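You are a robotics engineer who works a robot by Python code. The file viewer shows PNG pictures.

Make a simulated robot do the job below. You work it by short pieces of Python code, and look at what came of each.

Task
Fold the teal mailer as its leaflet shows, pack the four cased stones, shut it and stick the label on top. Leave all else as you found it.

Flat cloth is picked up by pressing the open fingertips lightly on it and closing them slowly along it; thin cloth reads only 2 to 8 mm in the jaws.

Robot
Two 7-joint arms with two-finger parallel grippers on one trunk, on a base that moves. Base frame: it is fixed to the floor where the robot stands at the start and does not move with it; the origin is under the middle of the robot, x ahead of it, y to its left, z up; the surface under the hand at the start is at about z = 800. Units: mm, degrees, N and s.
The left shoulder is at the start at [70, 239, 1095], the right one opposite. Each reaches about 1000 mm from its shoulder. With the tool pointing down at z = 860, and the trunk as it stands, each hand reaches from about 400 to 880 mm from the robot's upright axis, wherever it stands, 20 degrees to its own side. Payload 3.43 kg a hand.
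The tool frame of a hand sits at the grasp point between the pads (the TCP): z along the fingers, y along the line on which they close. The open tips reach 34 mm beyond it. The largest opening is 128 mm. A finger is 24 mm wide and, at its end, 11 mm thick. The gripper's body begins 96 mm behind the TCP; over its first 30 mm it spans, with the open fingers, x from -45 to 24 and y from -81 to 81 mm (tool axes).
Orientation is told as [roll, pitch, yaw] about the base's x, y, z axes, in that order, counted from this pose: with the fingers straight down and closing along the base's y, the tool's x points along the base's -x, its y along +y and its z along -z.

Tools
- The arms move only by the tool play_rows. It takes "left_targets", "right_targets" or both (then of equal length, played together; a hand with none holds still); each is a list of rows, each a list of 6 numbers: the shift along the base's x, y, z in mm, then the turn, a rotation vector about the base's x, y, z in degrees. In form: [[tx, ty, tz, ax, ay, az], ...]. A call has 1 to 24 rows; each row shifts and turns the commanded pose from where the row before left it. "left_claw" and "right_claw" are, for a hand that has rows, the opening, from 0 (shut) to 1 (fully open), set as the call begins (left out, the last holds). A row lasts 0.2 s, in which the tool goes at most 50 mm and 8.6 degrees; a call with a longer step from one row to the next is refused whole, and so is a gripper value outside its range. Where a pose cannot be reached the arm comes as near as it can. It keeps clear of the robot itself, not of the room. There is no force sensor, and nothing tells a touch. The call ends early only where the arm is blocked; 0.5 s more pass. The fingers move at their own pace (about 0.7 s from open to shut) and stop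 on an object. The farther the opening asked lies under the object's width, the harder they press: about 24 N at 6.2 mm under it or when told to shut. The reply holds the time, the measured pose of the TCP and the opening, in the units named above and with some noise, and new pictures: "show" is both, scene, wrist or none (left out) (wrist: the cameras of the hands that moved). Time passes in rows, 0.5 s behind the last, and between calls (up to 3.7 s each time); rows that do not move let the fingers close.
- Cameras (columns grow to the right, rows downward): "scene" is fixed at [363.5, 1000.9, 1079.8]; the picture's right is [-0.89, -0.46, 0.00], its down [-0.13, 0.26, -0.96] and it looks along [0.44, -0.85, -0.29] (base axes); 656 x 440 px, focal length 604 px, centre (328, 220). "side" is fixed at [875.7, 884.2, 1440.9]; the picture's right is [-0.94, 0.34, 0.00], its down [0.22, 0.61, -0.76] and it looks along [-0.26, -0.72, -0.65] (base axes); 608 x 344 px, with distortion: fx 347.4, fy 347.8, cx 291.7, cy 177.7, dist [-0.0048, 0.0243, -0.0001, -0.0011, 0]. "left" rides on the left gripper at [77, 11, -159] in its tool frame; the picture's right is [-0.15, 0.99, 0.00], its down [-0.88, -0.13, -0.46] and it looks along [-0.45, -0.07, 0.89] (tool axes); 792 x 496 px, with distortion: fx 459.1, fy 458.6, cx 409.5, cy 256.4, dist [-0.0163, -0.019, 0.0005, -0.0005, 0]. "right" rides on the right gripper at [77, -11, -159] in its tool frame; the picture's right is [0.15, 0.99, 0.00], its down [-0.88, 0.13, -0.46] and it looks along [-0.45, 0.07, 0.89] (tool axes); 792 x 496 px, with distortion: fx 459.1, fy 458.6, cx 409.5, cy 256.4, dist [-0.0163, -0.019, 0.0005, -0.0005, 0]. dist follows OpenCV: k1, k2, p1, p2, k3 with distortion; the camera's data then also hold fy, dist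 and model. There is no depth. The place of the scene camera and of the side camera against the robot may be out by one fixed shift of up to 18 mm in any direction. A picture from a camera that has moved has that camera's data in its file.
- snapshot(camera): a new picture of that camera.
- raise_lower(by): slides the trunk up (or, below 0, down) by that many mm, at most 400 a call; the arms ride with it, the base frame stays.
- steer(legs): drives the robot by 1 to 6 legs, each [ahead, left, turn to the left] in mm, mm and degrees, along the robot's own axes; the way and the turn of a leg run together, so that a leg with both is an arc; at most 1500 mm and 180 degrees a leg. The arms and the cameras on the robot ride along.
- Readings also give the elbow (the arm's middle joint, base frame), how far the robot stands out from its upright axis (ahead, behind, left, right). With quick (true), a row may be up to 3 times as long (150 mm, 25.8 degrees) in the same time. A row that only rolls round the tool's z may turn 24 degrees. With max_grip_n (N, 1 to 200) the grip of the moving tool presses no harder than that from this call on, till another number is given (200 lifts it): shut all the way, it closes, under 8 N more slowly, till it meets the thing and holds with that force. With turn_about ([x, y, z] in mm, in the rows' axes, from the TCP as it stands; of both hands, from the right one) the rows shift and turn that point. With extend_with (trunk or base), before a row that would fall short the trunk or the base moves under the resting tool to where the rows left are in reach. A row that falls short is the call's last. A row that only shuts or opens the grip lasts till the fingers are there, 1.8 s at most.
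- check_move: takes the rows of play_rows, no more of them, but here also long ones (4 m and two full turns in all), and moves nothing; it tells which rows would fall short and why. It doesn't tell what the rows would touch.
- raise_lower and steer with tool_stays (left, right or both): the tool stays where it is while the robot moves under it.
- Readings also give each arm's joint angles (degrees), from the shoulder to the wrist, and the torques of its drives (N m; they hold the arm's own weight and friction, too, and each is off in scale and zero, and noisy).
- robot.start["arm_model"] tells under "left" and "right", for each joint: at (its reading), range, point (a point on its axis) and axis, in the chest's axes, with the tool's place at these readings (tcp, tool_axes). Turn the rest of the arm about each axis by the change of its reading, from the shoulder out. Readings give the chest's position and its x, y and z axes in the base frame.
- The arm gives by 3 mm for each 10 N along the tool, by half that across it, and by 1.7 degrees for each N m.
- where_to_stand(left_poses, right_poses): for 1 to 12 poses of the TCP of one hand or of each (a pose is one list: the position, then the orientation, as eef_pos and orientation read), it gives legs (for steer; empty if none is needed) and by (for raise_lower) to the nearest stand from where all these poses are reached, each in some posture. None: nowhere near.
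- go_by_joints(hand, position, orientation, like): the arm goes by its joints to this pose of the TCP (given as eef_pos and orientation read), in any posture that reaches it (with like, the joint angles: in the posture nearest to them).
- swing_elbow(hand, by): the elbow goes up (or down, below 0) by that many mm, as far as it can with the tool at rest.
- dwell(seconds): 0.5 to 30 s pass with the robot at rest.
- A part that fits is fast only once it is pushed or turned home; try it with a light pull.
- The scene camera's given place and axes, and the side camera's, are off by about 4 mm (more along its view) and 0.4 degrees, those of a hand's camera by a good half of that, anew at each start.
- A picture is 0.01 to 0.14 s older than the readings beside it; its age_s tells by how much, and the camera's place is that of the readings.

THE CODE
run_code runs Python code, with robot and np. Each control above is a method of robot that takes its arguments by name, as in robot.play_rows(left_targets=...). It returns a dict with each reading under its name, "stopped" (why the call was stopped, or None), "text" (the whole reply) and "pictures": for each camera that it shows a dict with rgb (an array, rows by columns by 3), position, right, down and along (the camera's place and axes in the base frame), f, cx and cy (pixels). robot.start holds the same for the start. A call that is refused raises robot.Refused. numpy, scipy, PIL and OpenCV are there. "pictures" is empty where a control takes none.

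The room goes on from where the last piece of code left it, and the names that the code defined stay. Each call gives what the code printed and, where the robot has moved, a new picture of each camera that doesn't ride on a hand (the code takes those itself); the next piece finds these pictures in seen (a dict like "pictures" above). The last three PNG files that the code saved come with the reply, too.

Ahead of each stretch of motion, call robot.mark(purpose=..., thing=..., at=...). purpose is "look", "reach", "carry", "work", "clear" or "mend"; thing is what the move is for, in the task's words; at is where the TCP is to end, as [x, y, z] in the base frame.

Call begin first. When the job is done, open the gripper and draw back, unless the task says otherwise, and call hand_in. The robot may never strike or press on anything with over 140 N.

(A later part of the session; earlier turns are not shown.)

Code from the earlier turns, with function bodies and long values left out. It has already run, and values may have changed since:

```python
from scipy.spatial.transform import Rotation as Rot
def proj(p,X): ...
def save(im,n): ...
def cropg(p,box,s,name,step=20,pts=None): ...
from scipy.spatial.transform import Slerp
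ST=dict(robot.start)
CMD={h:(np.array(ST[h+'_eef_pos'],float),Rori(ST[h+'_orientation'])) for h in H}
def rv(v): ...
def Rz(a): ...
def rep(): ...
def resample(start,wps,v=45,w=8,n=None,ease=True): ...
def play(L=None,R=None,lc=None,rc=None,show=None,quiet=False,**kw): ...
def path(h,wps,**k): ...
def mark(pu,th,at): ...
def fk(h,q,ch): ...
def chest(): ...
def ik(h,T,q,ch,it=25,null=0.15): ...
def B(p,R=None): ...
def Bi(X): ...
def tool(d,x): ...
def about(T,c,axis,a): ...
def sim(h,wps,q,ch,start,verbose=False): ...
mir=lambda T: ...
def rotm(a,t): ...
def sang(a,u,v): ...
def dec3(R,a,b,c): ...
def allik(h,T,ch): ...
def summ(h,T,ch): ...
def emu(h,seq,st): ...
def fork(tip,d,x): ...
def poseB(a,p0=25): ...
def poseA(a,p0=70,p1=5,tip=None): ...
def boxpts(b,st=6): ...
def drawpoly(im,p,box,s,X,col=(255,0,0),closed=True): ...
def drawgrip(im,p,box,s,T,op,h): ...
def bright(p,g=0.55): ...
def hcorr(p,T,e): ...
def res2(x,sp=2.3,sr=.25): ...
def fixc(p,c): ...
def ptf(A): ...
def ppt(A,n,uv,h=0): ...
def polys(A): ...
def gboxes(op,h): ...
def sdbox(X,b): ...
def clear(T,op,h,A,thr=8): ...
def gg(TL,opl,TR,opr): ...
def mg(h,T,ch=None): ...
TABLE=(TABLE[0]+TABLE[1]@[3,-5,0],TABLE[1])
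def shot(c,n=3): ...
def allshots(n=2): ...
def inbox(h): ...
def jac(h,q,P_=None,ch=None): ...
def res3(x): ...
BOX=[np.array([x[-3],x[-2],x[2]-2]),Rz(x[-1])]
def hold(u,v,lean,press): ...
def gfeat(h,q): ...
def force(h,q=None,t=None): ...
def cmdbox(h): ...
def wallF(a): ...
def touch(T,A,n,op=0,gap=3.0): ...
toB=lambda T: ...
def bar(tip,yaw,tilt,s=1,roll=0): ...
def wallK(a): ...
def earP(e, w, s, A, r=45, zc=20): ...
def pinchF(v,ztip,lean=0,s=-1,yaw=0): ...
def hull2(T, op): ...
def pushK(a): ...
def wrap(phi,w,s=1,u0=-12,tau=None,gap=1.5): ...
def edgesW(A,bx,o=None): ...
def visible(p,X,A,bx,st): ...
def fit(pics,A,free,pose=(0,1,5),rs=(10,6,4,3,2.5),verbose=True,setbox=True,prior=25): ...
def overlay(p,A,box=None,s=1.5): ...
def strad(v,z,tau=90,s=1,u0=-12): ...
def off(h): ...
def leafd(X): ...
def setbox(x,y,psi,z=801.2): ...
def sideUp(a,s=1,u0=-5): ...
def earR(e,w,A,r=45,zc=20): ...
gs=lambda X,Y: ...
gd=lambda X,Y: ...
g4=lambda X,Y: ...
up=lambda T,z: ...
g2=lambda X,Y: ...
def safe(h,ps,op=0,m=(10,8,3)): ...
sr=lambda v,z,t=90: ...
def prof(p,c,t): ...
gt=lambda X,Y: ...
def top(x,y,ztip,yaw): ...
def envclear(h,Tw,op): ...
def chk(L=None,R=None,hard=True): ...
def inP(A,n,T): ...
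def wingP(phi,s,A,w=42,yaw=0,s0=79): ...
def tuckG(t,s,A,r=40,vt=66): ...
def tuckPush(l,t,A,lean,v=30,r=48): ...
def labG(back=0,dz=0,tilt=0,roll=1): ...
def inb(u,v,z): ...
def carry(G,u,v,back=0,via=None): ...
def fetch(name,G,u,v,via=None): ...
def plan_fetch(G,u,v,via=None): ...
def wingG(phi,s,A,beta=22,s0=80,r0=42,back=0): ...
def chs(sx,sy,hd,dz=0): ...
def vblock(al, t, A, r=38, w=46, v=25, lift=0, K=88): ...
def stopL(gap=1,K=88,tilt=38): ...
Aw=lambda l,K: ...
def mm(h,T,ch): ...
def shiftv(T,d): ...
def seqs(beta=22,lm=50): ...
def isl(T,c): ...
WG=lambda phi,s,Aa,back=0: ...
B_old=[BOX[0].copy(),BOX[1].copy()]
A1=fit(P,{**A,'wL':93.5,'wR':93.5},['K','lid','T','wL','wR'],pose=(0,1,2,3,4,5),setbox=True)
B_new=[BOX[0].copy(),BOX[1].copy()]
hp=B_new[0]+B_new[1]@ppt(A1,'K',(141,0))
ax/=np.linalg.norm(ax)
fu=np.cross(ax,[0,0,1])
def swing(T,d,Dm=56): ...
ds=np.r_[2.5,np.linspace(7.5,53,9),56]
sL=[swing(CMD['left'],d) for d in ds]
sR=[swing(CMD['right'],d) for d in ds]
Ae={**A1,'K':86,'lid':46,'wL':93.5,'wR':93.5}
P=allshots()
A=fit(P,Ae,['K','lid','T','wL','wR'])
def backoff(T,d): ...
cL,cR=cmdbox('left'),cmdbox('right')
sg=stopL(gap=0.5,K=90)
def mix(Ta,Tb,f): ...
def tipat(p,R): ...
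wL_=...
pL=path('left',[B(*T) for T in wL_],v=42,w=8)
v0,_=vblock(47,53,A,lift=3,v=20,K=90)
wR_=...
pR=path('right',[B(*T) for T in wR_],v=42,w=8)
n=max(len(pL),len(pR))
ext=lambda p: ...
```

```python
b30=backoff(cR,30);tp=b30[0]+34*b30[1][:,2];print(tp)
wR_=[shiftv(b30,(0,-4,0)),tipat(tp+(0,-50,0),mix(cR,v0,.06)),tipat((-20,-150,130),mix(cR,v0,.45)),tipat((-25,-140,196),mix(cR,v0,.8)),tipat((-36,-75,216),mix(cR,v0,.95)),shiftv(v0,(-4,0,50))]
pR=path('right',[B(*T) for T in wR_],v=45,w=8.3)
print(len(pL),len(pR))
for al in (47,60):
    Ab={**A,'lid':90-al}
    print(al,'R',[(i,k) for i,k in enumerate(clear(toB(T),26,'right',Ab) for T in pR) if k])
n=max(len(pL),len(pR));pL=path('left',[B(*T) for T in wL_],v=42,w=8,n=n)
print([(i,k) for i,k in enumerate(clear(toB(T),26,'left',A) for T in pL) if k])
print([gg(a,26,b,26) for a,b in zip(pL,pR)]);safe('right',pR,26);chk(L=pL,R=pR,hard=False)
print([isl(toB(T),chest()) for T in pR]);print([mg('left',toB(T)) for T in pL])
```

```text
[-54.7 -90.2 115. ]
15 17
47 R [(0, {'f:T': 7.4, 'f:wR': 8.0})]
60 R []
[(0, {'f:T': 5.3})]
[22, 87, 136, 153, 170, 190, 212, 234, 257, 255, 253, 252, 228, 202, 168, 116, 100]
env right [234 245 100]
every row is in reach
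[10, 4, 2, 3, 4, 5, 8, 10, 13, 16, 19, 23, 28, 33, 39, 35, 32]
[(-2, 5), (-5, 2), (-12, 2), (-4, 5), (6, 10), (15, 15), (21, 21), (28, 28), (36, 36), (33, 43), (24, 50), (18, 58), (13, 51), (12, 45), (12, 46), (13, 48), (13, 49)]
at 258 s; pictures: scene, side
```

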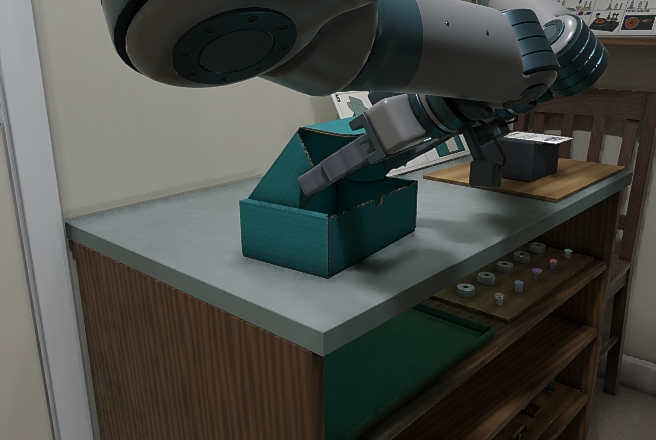

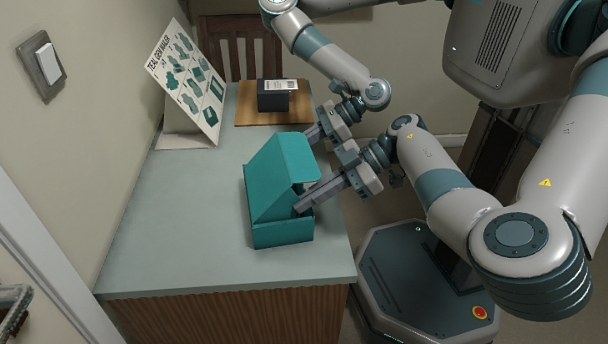

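```python
hL=[B(*shiftv(backoff(cL,d),(0,o,0))) for d,o in ((0,1),(15,3),(30,4))];hR=[B(*shiftv(backoff(cR,d),(0,-o,0))) for d,o in ((0,1),(15,3),(30,4))]
pR=resample(hR[-1],[B(*T) for T in wR_[1:]],v=45,w=8.3);pL=resample(hL[-1],[B(*T) for T in wL_[1:]],n=len(pR))
pL=[CMD['left']]+hL+pL;pR=[CMD['right']]+hR+pR;print(len(pR))
print([(i,k) for i,k in enumerate(clear(toB(T),26,'left',A) for T in pL) if k]);print([(i,k) for i,k in enumerate(clear(toB(T),26,'right',A) for T in pR) if k])
chk(L=pL,R=pR)
mark('reach',"mailer's tuck flap",B(*v0)[0]);play(L=pL,R=pR,lc=24,rc=24)
P=allshots();A=fit(P,A,['K','lid','T','wL','wR'],rs=(16,10,6,4,3,2.5))
save(overlay(P[2],A,(150,20,470,300),s=3),'/tmp/a.png');save(overlay(P[1],A,s=1.2),'/tmp/c.png');save(overlay(P[0],A,s=1.2),'/tmp/b.png')
```

```text
20
[(0, {'f:T': 5.3}), (1, {'f:T': 5.2}), (2, {'f:T': 5.3}), (3, {'f:T': 5.2})]
[(0, {'f:T': 6.9, 'f:wR': 4.1}), (1, {'f:T': 7.0, 'f:wR': 5.1}), (2, {'f:T': 6.9, 'f:wR': 7.2}), (3, {'f:T': 7.0})]
every row is in reach
left [805.8 345.4 868.1] [-53.2   0.9 -11.3] open 24.0 err [3.8 7.7 6.6] 2.7 q [70, 28, -91, 61, 136, -59, 2]
right [ 660.3  326.9 1055.4] [  0.1  -1.7 -99.6] open 22.2 err [-5.9 -5.5  3.1] 1.9 q [114, 6, -116, 97, -67, 68, -4]
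box [713.8 308.5 801.2] [ 0.   0.  -4.2] {'K': (101.1, 1.5), 'lid': (32.9, 2.4), 'T': (42.3, 2.5), 'wL': (88.0, 4.5), 'wR': (74.6, 6.1)} n [18, 9, 113, 23] med 0.44
at 263 s; pictures: scene, side, a.png, c.png, b.png
```

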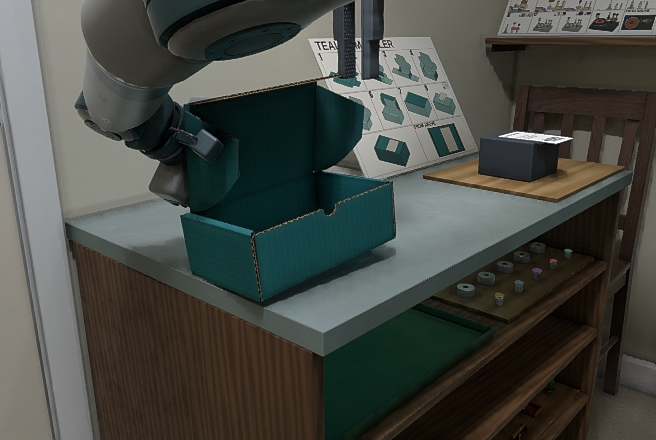

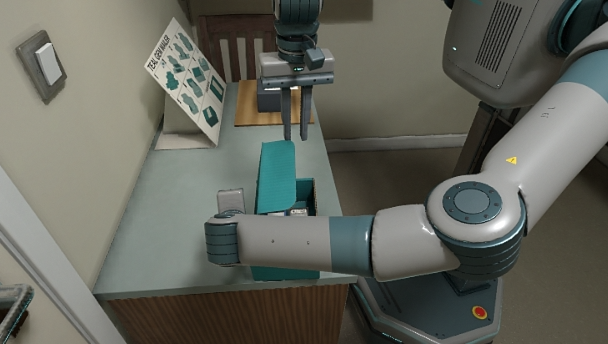

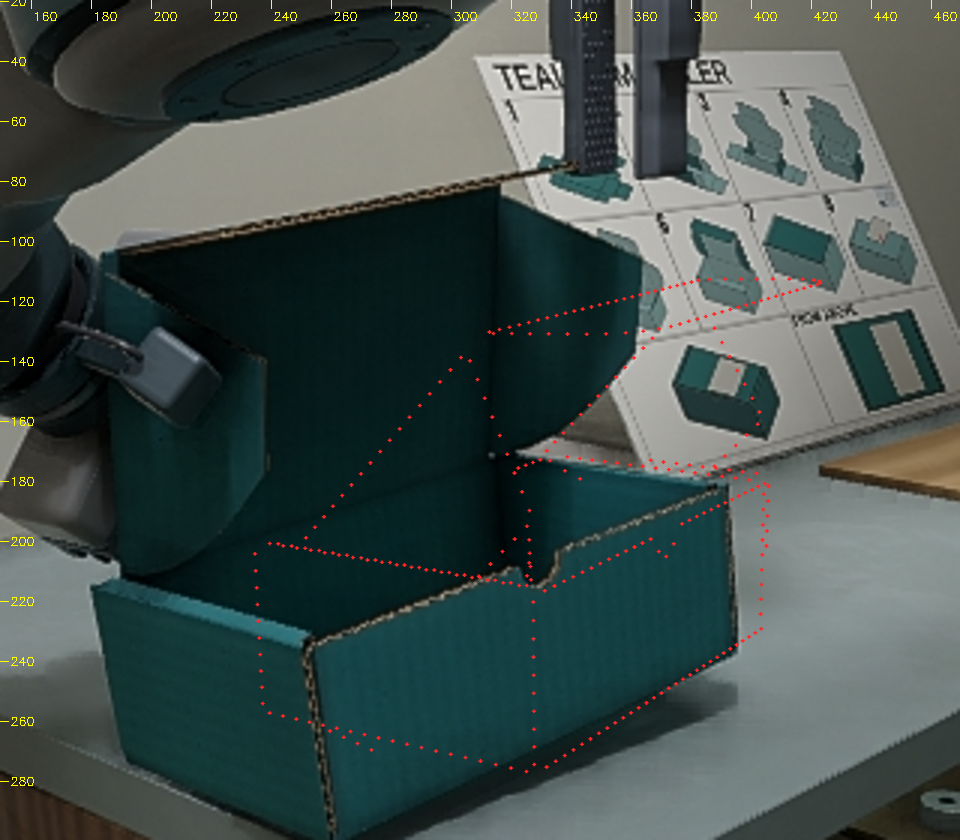

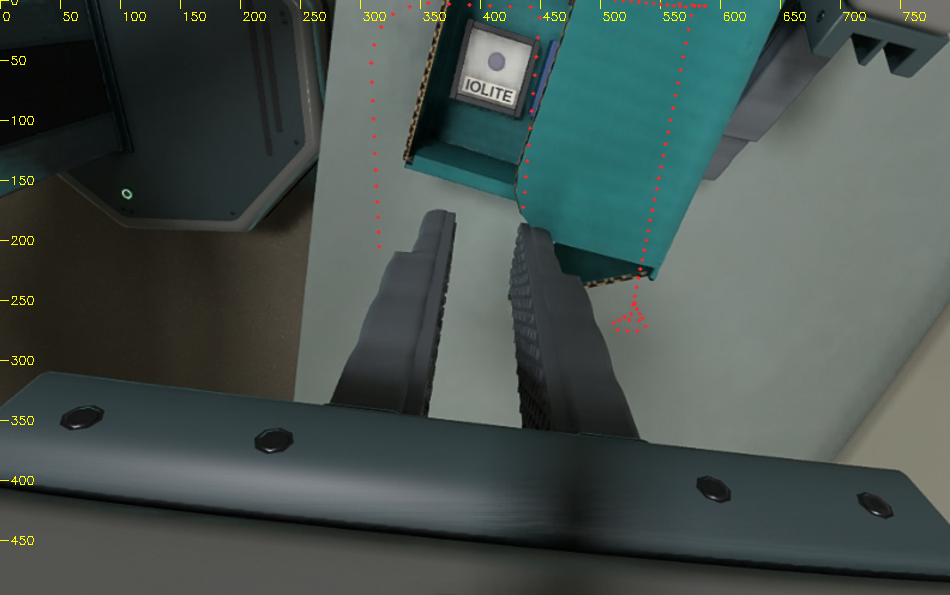

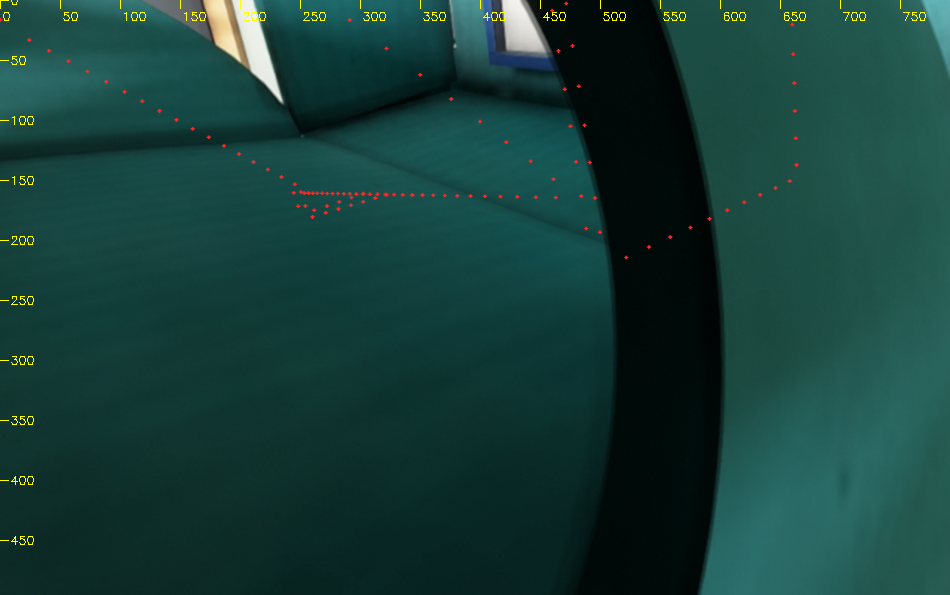

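```python
print(ST['text'][:1500])
print(force('left'),force('right'))
save(cropg(P[2],(100,0,460,330),3,None),'/tmp/a.png');save(cropg(P[3],(190,60,400,310),4,None),'/tmp/b.png');save(cropg(P[1],(200,0,792,330),2,None),'/tmp/c.png')
```

```text
clock: 263.2
left_eef_pos: [805.8, 345.4, 868.1]
left_orientation: [-53.2, 0.9, -11.3]
left_opening: 24.0
left_joint angles: [70.4, 27.8, -91.4, 60.7, 136.5, -58.7, 1.9]
left_joint torques: [19.74, -8.65, 4.9, 7.64, 1.25, 0.21, 0.23]
left_elbow: [574.6, 702.9, 1118.8]
right_eef_pos: [660.3, 326.9, 1055.4]
right_orientation: [0.1, -1.7, -99.6]
right_opening: 22.2
right_joint angles: [114.4, 6.3, -115.5, 96.7, -66.9, 68.2, -3.9]
right_joint torques: [27.2, -1.41, 13.09, -8.71, -1.6, -5.19, -0.2]
right_elbow: [553.4, 35.3, 1416.4]
left joints allow a turn about the tool's z of: [180.0, -180.0]
right joints allow a turn about the tool's z of: [200.0, -170.0]
trunk travel left (down, up): [-731.0, 209.0]
robot x, y, heading: [104.4, 319.9, -3.6]
stands out: [776.0, 299.0, 484.0, 325.0]
chest position: [109.3, 321.5, 1250.2]
chest axes: [[0.998, -0.0624, -0.0032], [0.0624, 0.9981, -0.0005], [0.0032, 0.0003, 1.0]]
(array([ -1.7, -18.4, -13.2]), array([-10.3, -10.8,  -3.8,   6.2,   0.3,   0.4,  -0. ])) (array([ 9.6, 16.9, -4.6]), array([-0.2, -4. ,  4.3, -5.3, -1.6, -4.9, -0.2]))
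at 263 s; pictures: a.png, b.png, c.png
```

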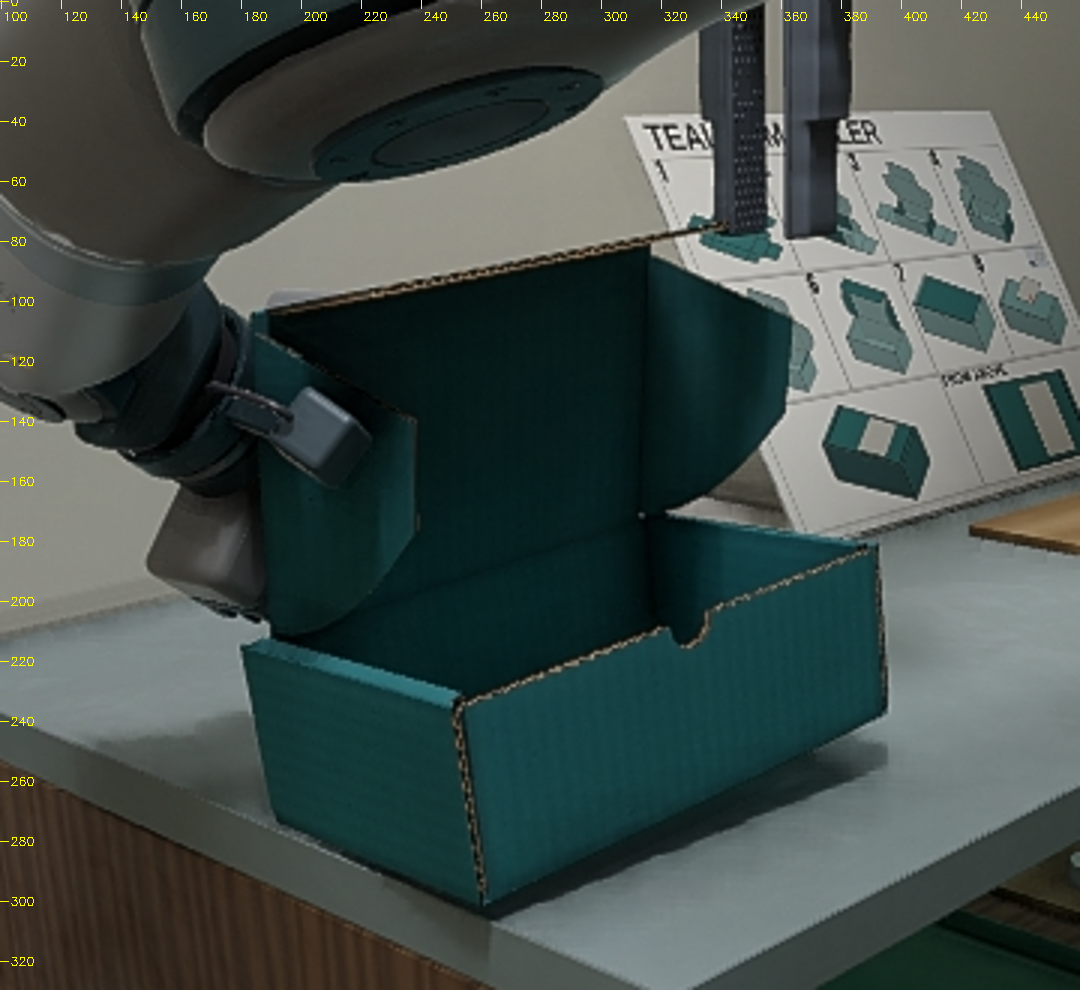

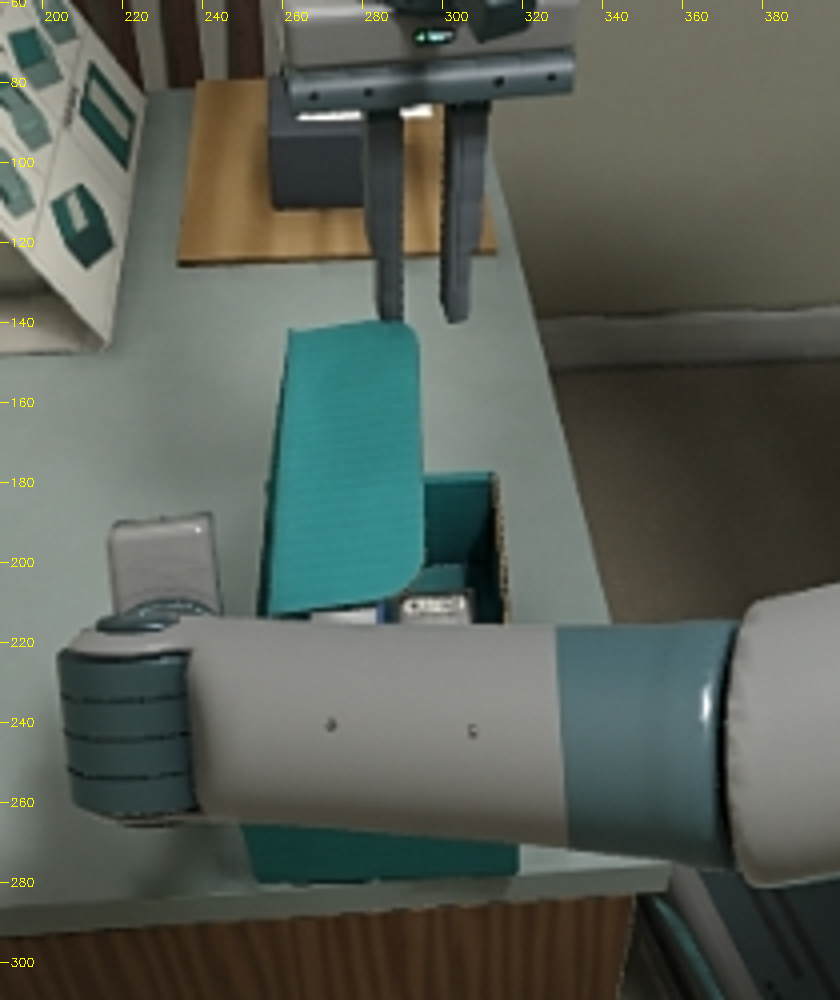

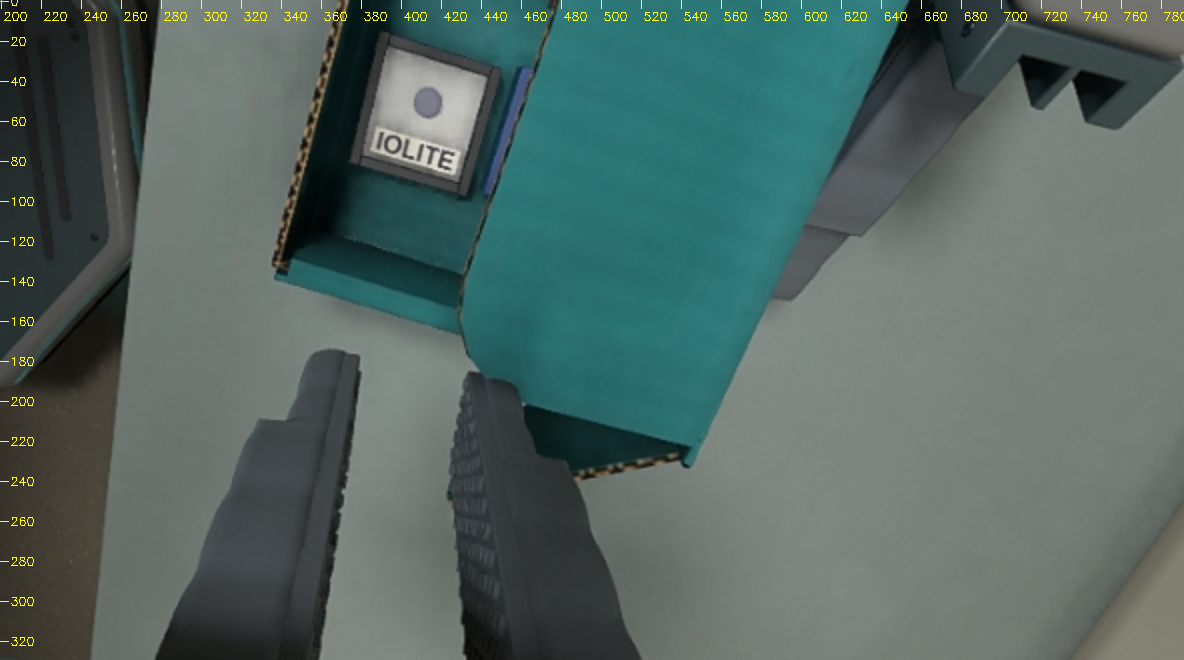

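```python
from scipy.optimize import least_squares
obs=[(2,'F',(-139.2,107),(251.7,235)),(2,'base',(-68,109),(261,301.7)),(2,'F',(-139.2,-107),(392.7,181.7)),(2,'base',(-68,-109),(395.3,237.3)),(2,'oL',(67.5,182.5),(180.3,216)),(2,'base',(67.5,109),(192,273.3)),
(2,'lid',(270,98),(184,104)),(2,'lid',(270,-97),(316.7,82)),(2,'wL',(240,161.5),(238.7,139.3)),(2,'wL',(200,161.5),(239,175)),(2,'wR',(240,-161.5),(364,106)),(2,'wR',(200,-161.5),(361.7,137.3)),
(3,'lid',(270,-96),(262.3,142.5)),(3,'F',(-139.2,-107),(314.3,178.3)),(1,'lid',(270,-98),(546,231)),(1,'F',(-139.2,-107),(338.5,135)),(1,'T',(337,-73),(431,160))]
nm=['K','lid','T','wL','wR']
def un(x): return {**A,**dict(zip(nm,x[6:])),'F':90},[x[:3],Rot.from_euler('xyz',x[3:6],degrees=True).as_matrix()]
def res(x):
    Ac,b=un(x);return np.concatenate([(proj(P[i],np.array([b[0]+b[1]@ppt(Ac,n,uv)]))[0]-q)*(0.5 if i==1 else 1) for i,n,uv,q in obs]+[[(x[6]-86)*.3]])
s=least_squares(res,[710,410,810,-5,0,-15,86,10,55,60,60],loss='soft_l1');print(s.x.round(1),np.abs(s.fun).max())
A,b=un(s.x);BOX[0],BOX[1]=b[0].copy(),b[1]
A=fit(P[1:],A,nm,pose=(0,1,2,3,4,5),rs=(5,4,3,2.5))
save(overlay(P[2],A,(100,0,460,330),s=3),'/tmp/a.png');save(overlay(P[1],A,s=1.2),'/tmp/c.png')
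cs=np.array([[u,v,-1] for u in(-68,68) for v in(-109,109)])@BOX[1].T+BOX[0];print(cs,((cs-TABLE[0])@TABLE[1]).round())
print(clear(inbox('left'),24,'left',A,15),clear(inbox('right'),22,'right',A,15))
```

```text
[706.6 402.  813.   -4.3   3.8 -19.2  89.8  13.7  66.  116.7  49.1] 5.6484798431131935
box [706.4 401.3 814. ] [ -4.2   3.2 -18.9] {'K': (87.8, 0.8), 'lid': (15.8, 1.1), 'T': (74.0, 0.8), 'wL': (113.1, 1.3), 'wR': (40.0, 2.4)} n [95, 293, 101] med 0.41
[[607.2 320.3 824.8]
 [677.  526.3 808.8]
 [735.7 276.3 817.2]
 [805.4 482.2 801.2]] [[  70. -213.   25.]
 [  83.    4.    9.]
 [ 205. -222.   17.]
 [ 219.   -5.    1.]]
{'B:K': -2.8, 'B:lid': -11.1, 'B:T': 2.7, 'B:eKL': -2.5, 'B:wL': -11.8, 'B:oL': -1.0, 'B:sL': 2.5, 'B:iL': 3.4} {'f:T': -1.7}
at 263 s; pictures: a.png, c.png
```

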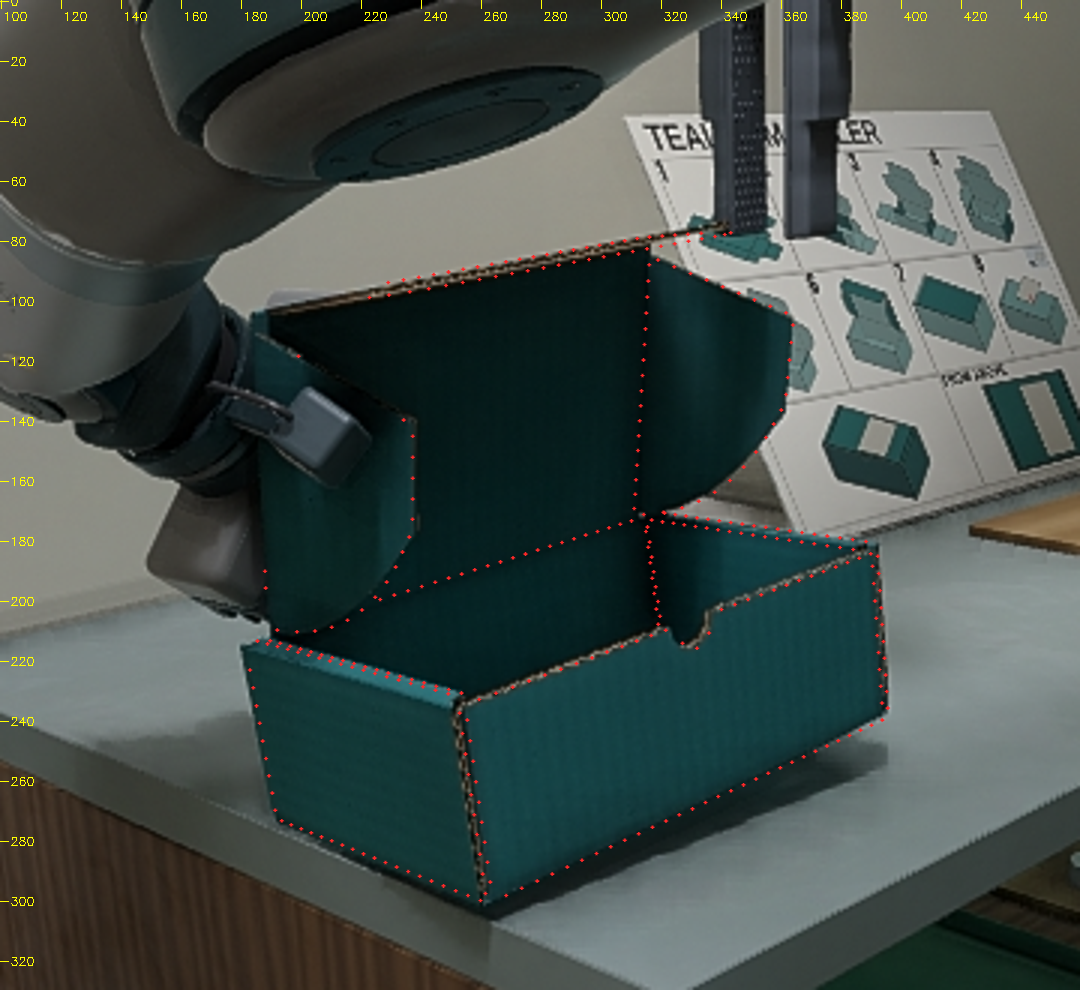

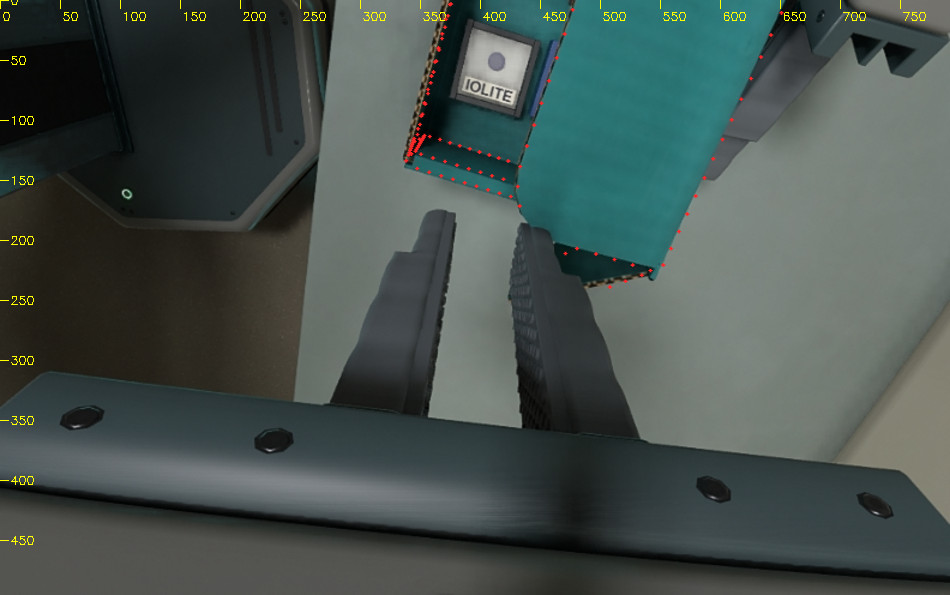

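```python
c=CMD['right']
p=[(c[0]+np.array([-14,-34,-8.])*f,c[1]) for f in np.linspace(0,1,9)[1:]]
p+=[(p[-1][0]+np.array([-2,-10,6.])*k,c[1]) for k in (1,2)]
chk(R=p);mark('mend','mailer',p[-1][0]);play(R=p)
print(force('left')[0],force('right')[0])
P=allshots();save(cropg(P[2],(100,0,460,330),3,None),'/tmp/a.png');save(P[1]['rgb'],'/tmp/c.png')
```

```text
every row is in reach
left [802.1 339.8 861.6] [-52.3  -0.1  -9.1] open 24.0 err [0.1 2.1 0.1] 0.3 q [70, 29, -92, 65, 135, -53, 5]
right [ 646.3  276.1 1058.2] [  0.5  -0.2 -98.9] open 24.2 err [-1.9 -2.3  1.9] 0.2 q [116, 14, -117, 105, -69, 65, -4]
[ 0.9 -0.1 -2.9] [ 0.2 -1.4  1.5]
at 266 s; pictures: scene, side, a.png, c.png
```

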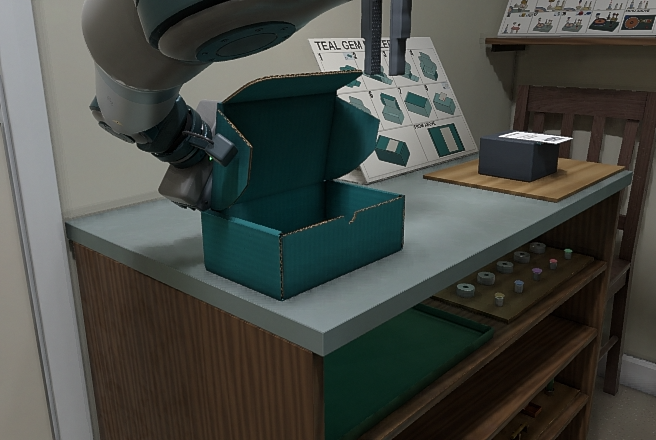

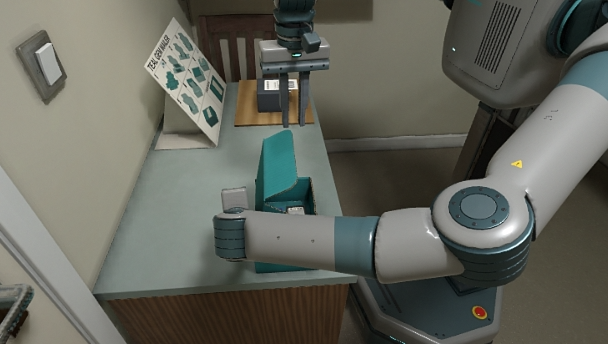

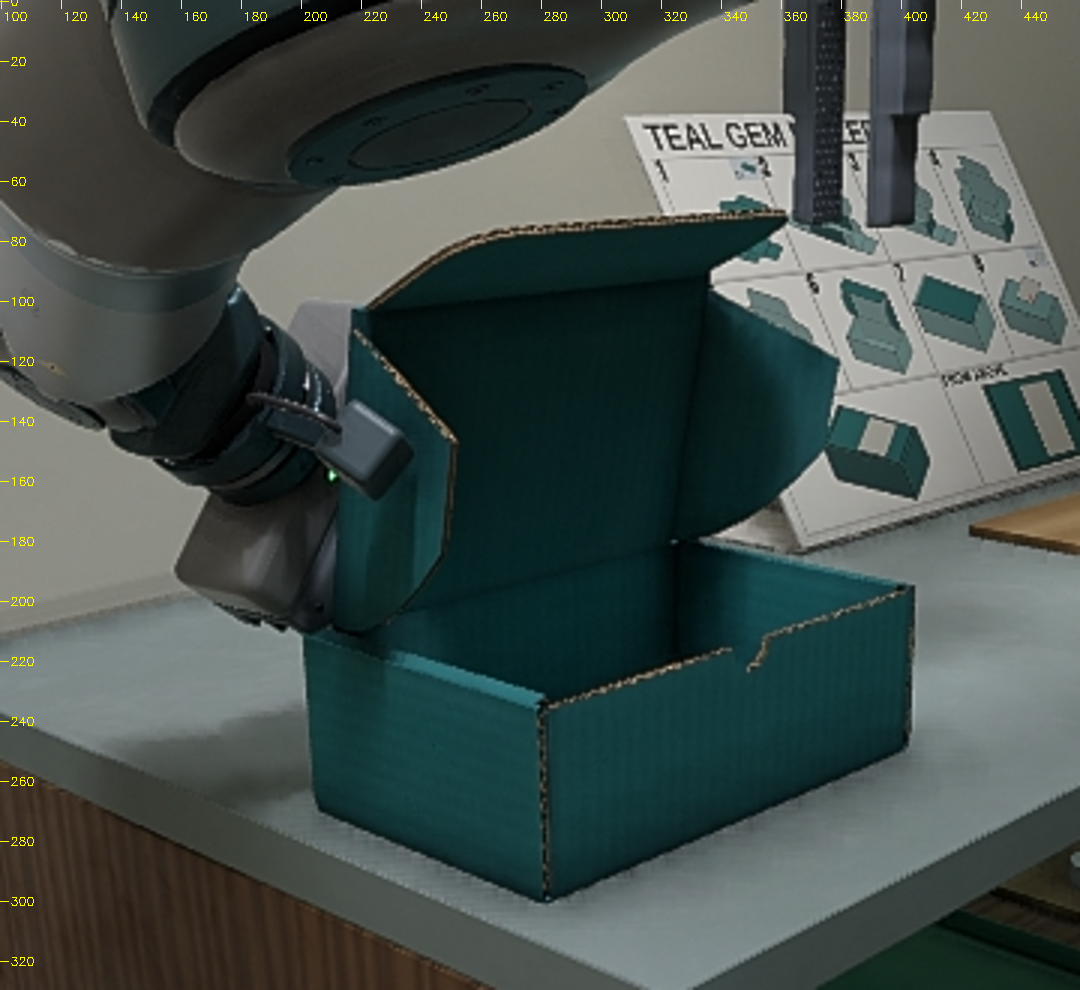

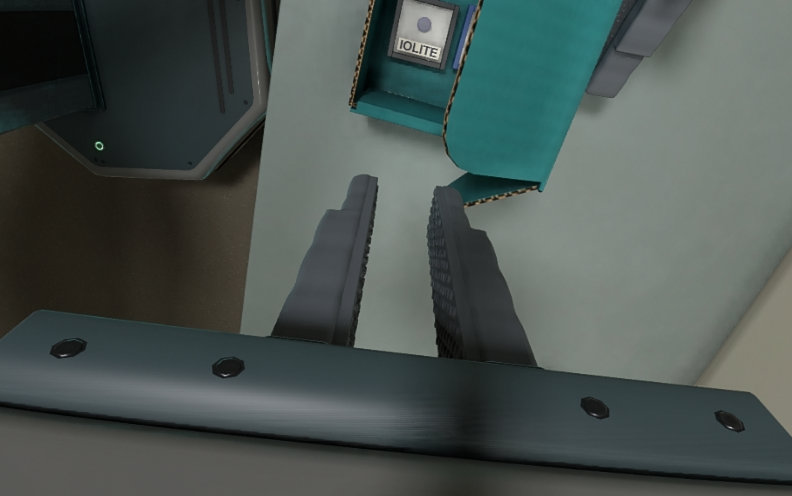

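```python
def pfit(obs,x0,nm=['K','lid','T','wL','wR'],K0=87):
    def un(x): return {**A,**dict(zip(nm,x[3:])),'F':90},[np.array([x[0],x[1],801.2]),Rz(x[2])]
    def res(x):
        Ac,b=un(x);return np.concatenate([(proj(P[i],np.array([b[0]+b[1]@ppt(Ac,n,uv)]))[0]-q)*(0.5 if i<2 else 1) for i,n,uv,q in obs]+[[(x[3]-K0)*.3]])
    s=least_squares(res,x0,loss='soft_l1');print(s.x.round(1),np.abs(s.fun).max());Ac,b=un(s.x);BOX[0],BOX[1]=b[0],b[1];return Ac
c3=lambda x,y:(100+x/3,y/3)
obs=[(2,'F',(-139.2,107),c3(543,708)),(2,'base',(-68,109),c3(548,902)),(2,'F',(-139.2,-107),c3(914,587)),(2,'base',(-68,-109),c3(908,745)),(2,'base',(67.5,109),c3(317,806)),
(2,'lid',(270,98),c3(353,310)),(2,'lid',(270,-97),c3(710,270)),(2,'wL',(240,161.5),c3(455,440)),(2,'wR',(240,-161.5),c3(838,358)),(2,'wR',(200,-161.5),c3(826,450)),(2,'T',(337,-73),c3(760,212)),(1,'lid',(270,-98),(543,190)),(1,'F',(-139.2,-107),(351,105))]
A=pfit(obs,[690,390,-18,87,22,55,100,45])
A=fit(P[1:],A,nm,rs=(5,4,3,2.5))
save(overlay(P[2],A,(100,0,460,330),s=3),'/tmp/a.png');save(overlay(P[1],A,s=1.2),'/tmp/c.png');save(P[0]['rgb'],'/tmp/b.png')
cs=np.array([[u,v,-1] for u in(-68,68) for v in(-109,109)])@BOX[1].T+BOX[0];print(((cs-TABLE[0])@TABLE[1]).round())
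print(clear(inbox('left'),24,'left',A,15),clear(inbox('right'),22,'right',A,15));print(inbox('left'),inbox('right'))
```

```text
[703.1 379.2 -15.9  90.1  11.6  53.1  88.4  54.9] 6.326641525888817
box [703.4 377.9 801.2] [  0.    0.  -16.2] {'K': (88.8, 0.6), 'lid': (13.8, 0.9), 'T': (52.2, 0.7), 'wL': (87.4, 0.8), 'wR': (51.4, 1.2)} n [98, 326, 100] med 0.38
[[  78. -240.    0.]
 [  82.  -22.    0.]
 [ 214. -243.    0.]
 [ 218.  -25.    0.]]
{'B:K': -1.6, 'B:lid': -5.2, 'B:T': 7.7, 'B:eKL': -1.5, 'B:wL': -5.1, 'B:oL': -0.9, 'B:sL': 2.5, 'B:iL': 3.4} {'f:T': 7.7}
(array([105.4,  -8.9,  60.4]), array([[-1. , -0.1,  0.1],
       [-0.1,  0.6, -0.8],
       [-0. , -0.8, -0.6]])) (array([ -26.3, -113.7,  257. ]), array([[-0.1,  1. ,  0. ],
       [ 1. ,  0.1, -0. ],
       [-0. ,  0. , -1. ]]))
at 266 s; pictures: a.png, c.png, b.png
```

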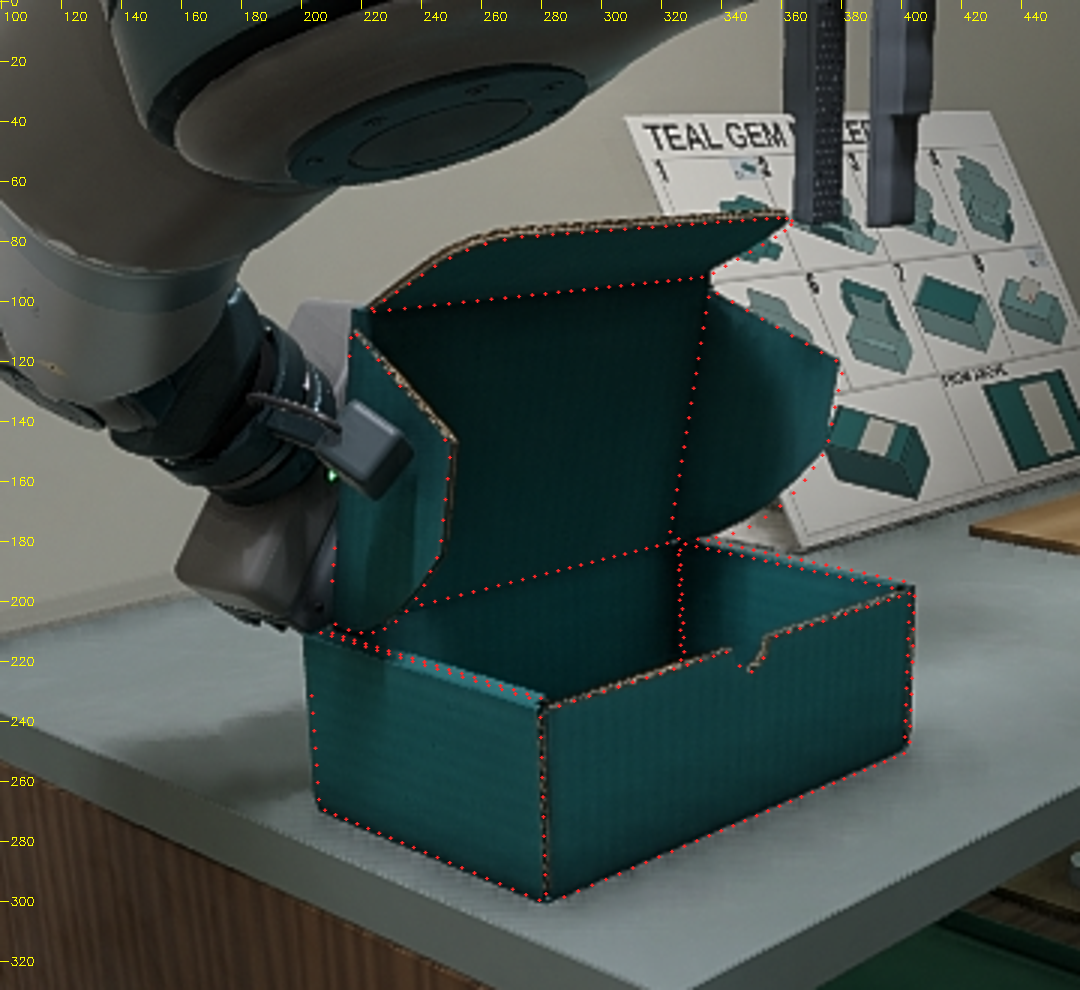

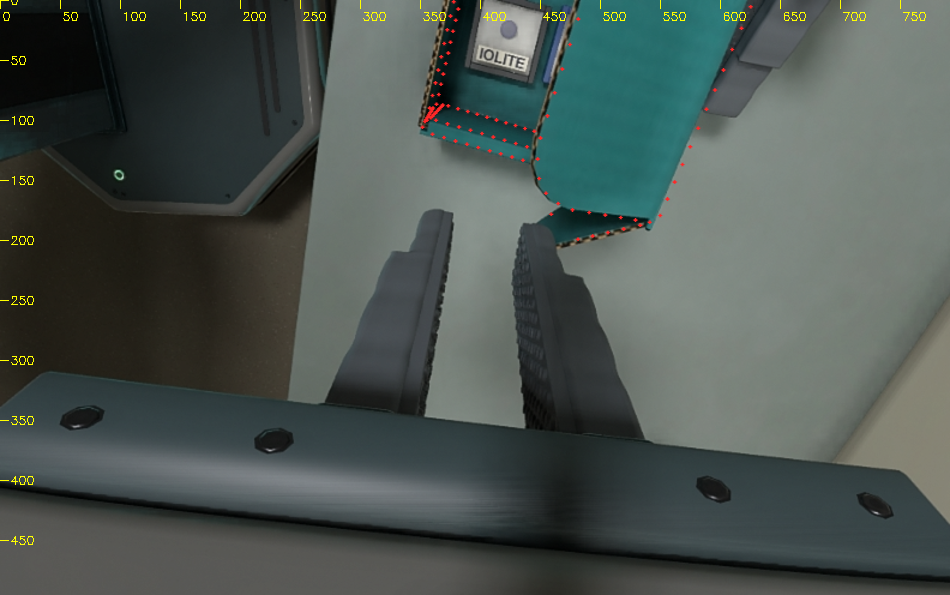

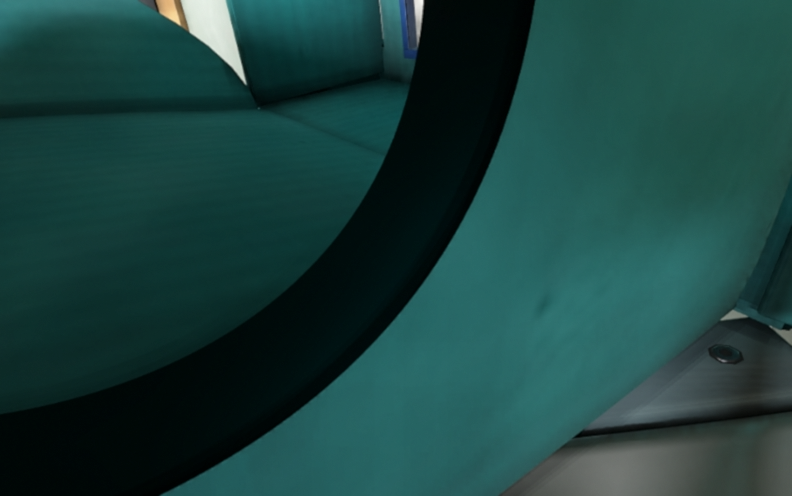

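```python
B_now=[BOX[0].copy(),BOX[1].copy()];c=chest()
Aq={**A,'K':90}
for bx in [(703,307,-9),(725,320,-9),(745,320,-9),(725,340,-9),(745,340,-9),(725,330,-15),(745,330,-15),(760,320,-12),(725,330,-4)]:
    BOX[0],BOX[1]=np.array([bx[0],bx[1],801.2]),Rz(bx[2])
    print(bx,'R',[isl(WG(93.5,-1,{**Aq,'lid':43},bk),c) for bk in (0,30)],isl(shiftv(WG(93.5,-1,{**Aq,'lid':43},30),(0,-50,0)),c),'L',[mg('left',WG(93.5,1,{**Aq,'lid':43},bk))[1] for bk in (0,30)],'stop',mg('left',stopL(.5,90)),mg('left',backoff(stopL(.5,90),110)),'V',mg('right',vblock(47,55,A,v=20,K=90)[0]),mg('right',vblock(22,110,A,v=20,K=90)[0]),
      'lab',mg('right',fork((-40,-20,92),(np.cos(.17),0,-np.sin(.17)),(0,1,0))),mg('right',fork((-40,-20,92),(np.cos(.17),0,-np.sin(.17)),(0,-1,0))))
BOX[0],BOX[1]=B_now[0].copy(),B_now[1].copy()
```

```text
(703, 307, -9) R [9, 8] 4 L [9, 4] stop (13, 49) (12, 45) V (32, 10) (27, 26) lab (28, 24) (24, 28)
(725, 320, -9) R [10, 10] 7 L [11, 6] stop (14, 47) (12, 44) V (29, 12) (26, 23) lab (29, 22) (22, 29)
(745, 320, -9) R [10, 12] 7 L [14, 9] stop (13, 44) (12, 41) V (28, 14) (27, 23) lab (29, 22) (22, 29)
(725, 340, -9) R [12, 11] 9 L [10, 5] stop (14, 48) (13, 42) V (27, 11) (24, 22) lab (27, 21) (21, 27)
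(745, 340, -9) R [12, 13] 9 L [13, 8] stop (14, 46) (14, 40) V (26, 14) (25, 21) lab (28, 21) (21, 28)
(725, 330, -15) R [11, 9] 8 L [12, 6] stop (14, 43) (14, 37) V (28, 9) (23, 22) lab (23, 18) (18, 23)
(745, 330, -15) R [13, 11] 9 L [15, 9] stop (15, 41) (15, 35) V (27, 10) (24, 22) lab (24, 18) (18, 24)
(760, 320, -12) R [13, 13] 10 L [17, 11] stop (13, 38) (15, 36) V (27, 13) (26, 22) lab (27, 20) (20, 27)
(725, 330, -4) R [7, 8] 3 L [10, 5] stop (13, 51) (12, 46) V (28, 14) (28, 23) lab (30, 24) (24, 29)
at 266 s; pictures: none, as the robot has not moved
```

```python
Ar={**A,'wL':60}
cL,cR=cmdbox('left'),cmdbox('right');tipof=lambda T:T[0]+34*T[1][:,2]
gl=WG(60,1,Ar,back=40);gr=WG(A['wR'],-1,Ar,back=40)
print(tipof(cL),tipof(gl),tipof(cR),tipof(gr))
wL_=[shiftv(backoff(cL,40),(3,3,0)),shiftv(backoff(cL,130),(6,15,0)),tipat((85,160,205),mix(cL,gl,.45)),tipat(tipof(gl)+(25,28,38),mix(cL,gl,.9)),shiftv(backoff(gl,24),(0,10,0)),gl]
pL=path('left',[B(*T) for T in wL_],v=40,w=8)
wR_=[tipat(tipof(gr)+(-8,-14,30),mix(cR,gr,.8)),gr]
pR=path('right',[B(*T) for T in wR_],v=40,w=8);print(len(pL),len(pR))
for wl in (60,50,70): print(wl,'L',[(i,k) for i,k in enumerate(clear(toB(T),28,'left',{**Ar,'wL':wl},10) for T in pL) if k][2:])
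print('R',[(i,k) for i,k in enumerate(clear(toB(T),28,'right',Ar,10) for T in pR) if k])
n=max(len(pL),len(pR));ext=lambda p:p+[p[-1]]*(n-len(p))
print([gg(a,28,b,28) for a,b in zip(ext(pL),ext(pR))]);safe('right',pR,28);chk(L=pL,R=pR,hard=False)
print([(i,k) for i,k in enumerate(clear(toB(T),24,'left',A,10) for T in pL[:3]) if k])
```

```text
[109.3 -37.5  39.4] [ -9.8 128.  178.8] [ -24.8 -110.9  221.1] [  -4.7 -135.7  180. ]
14 9
60 L []
50 L []
70 L []
R [(0, {'f:T': 8.0})]
[152, 184, 200, 221, 236, 248, 264, 255, 234, 213, 198, 181, 155, 145]
env right [316 371 173]
every row is in reach
[(0, {'B:K': 12.3, 'B:lid': 0.9, 'B:T': 9.5, 'B:eKL': 14.8, 'B:wL': 1.0, 'B:oL': 10.2, 'B:sL': 10.7, 'B:iL': 15.9})]
at 266 s; pictures: scene, side
```

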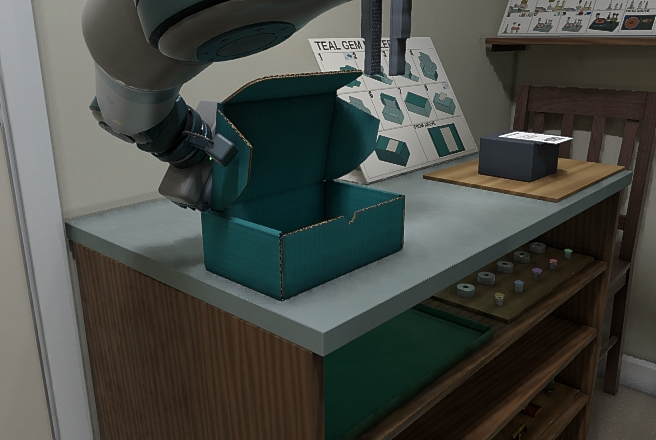

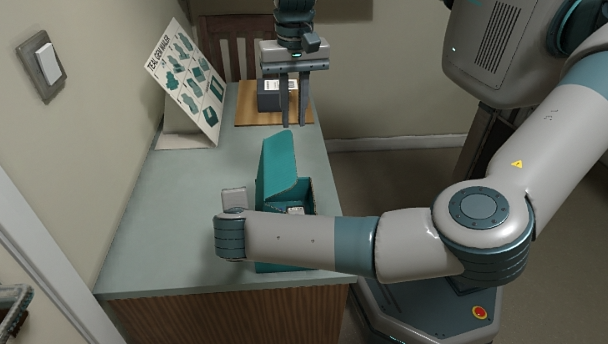

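```python
p1=[B(*shiftv(backoff(cL,d),(d*.05,d*.12+2,0))) for d in (6,18,36,62,95,120,130)]
chk(L=p1);mark('mend','mailer',p1[-1][0]);play(L=p1)
P=allshots();A=fit(P,Ar,nm,rs=(14,10,6,4,3,2.5))
save(overlay(P[2],A,(100,0,460,330),s=3),'/tmp/a.png');save(overlay(P[1],A,s=1.2),'/tmp/c.png');save(overlay(P[0],A,s=1.2),'/tmp/b.png')
```

```text
every row is in reach
left [829.5 454.9 942.6] [-52.1   0.   -9. ] open 24.0 err [0.3 0.9 1. ] 0.1 q [77, 38, -91, 63, 139, -66, 2]
right [ 646.4  276.6 1058.2] [  0.5  -0.3 -98.9] open 24.2 err [-1.8 -1.8  1.9] 0.3 q [117, 14, -117, 105, -69, 66, -4]
box [703.8 378.9 801.2] [  0.    0.  -14.6] {'K': (90.4, 0.4), 'lid': (13.1, 0.7), 'T': (52.8, 0.5), 'wL': (49.8, 0.5), 'wR': (49.2, 1.0)} n [81, 94, 344, 138] med 0.35
at 268 s; pictures: scene, side, a.png, c.png, b.png
```

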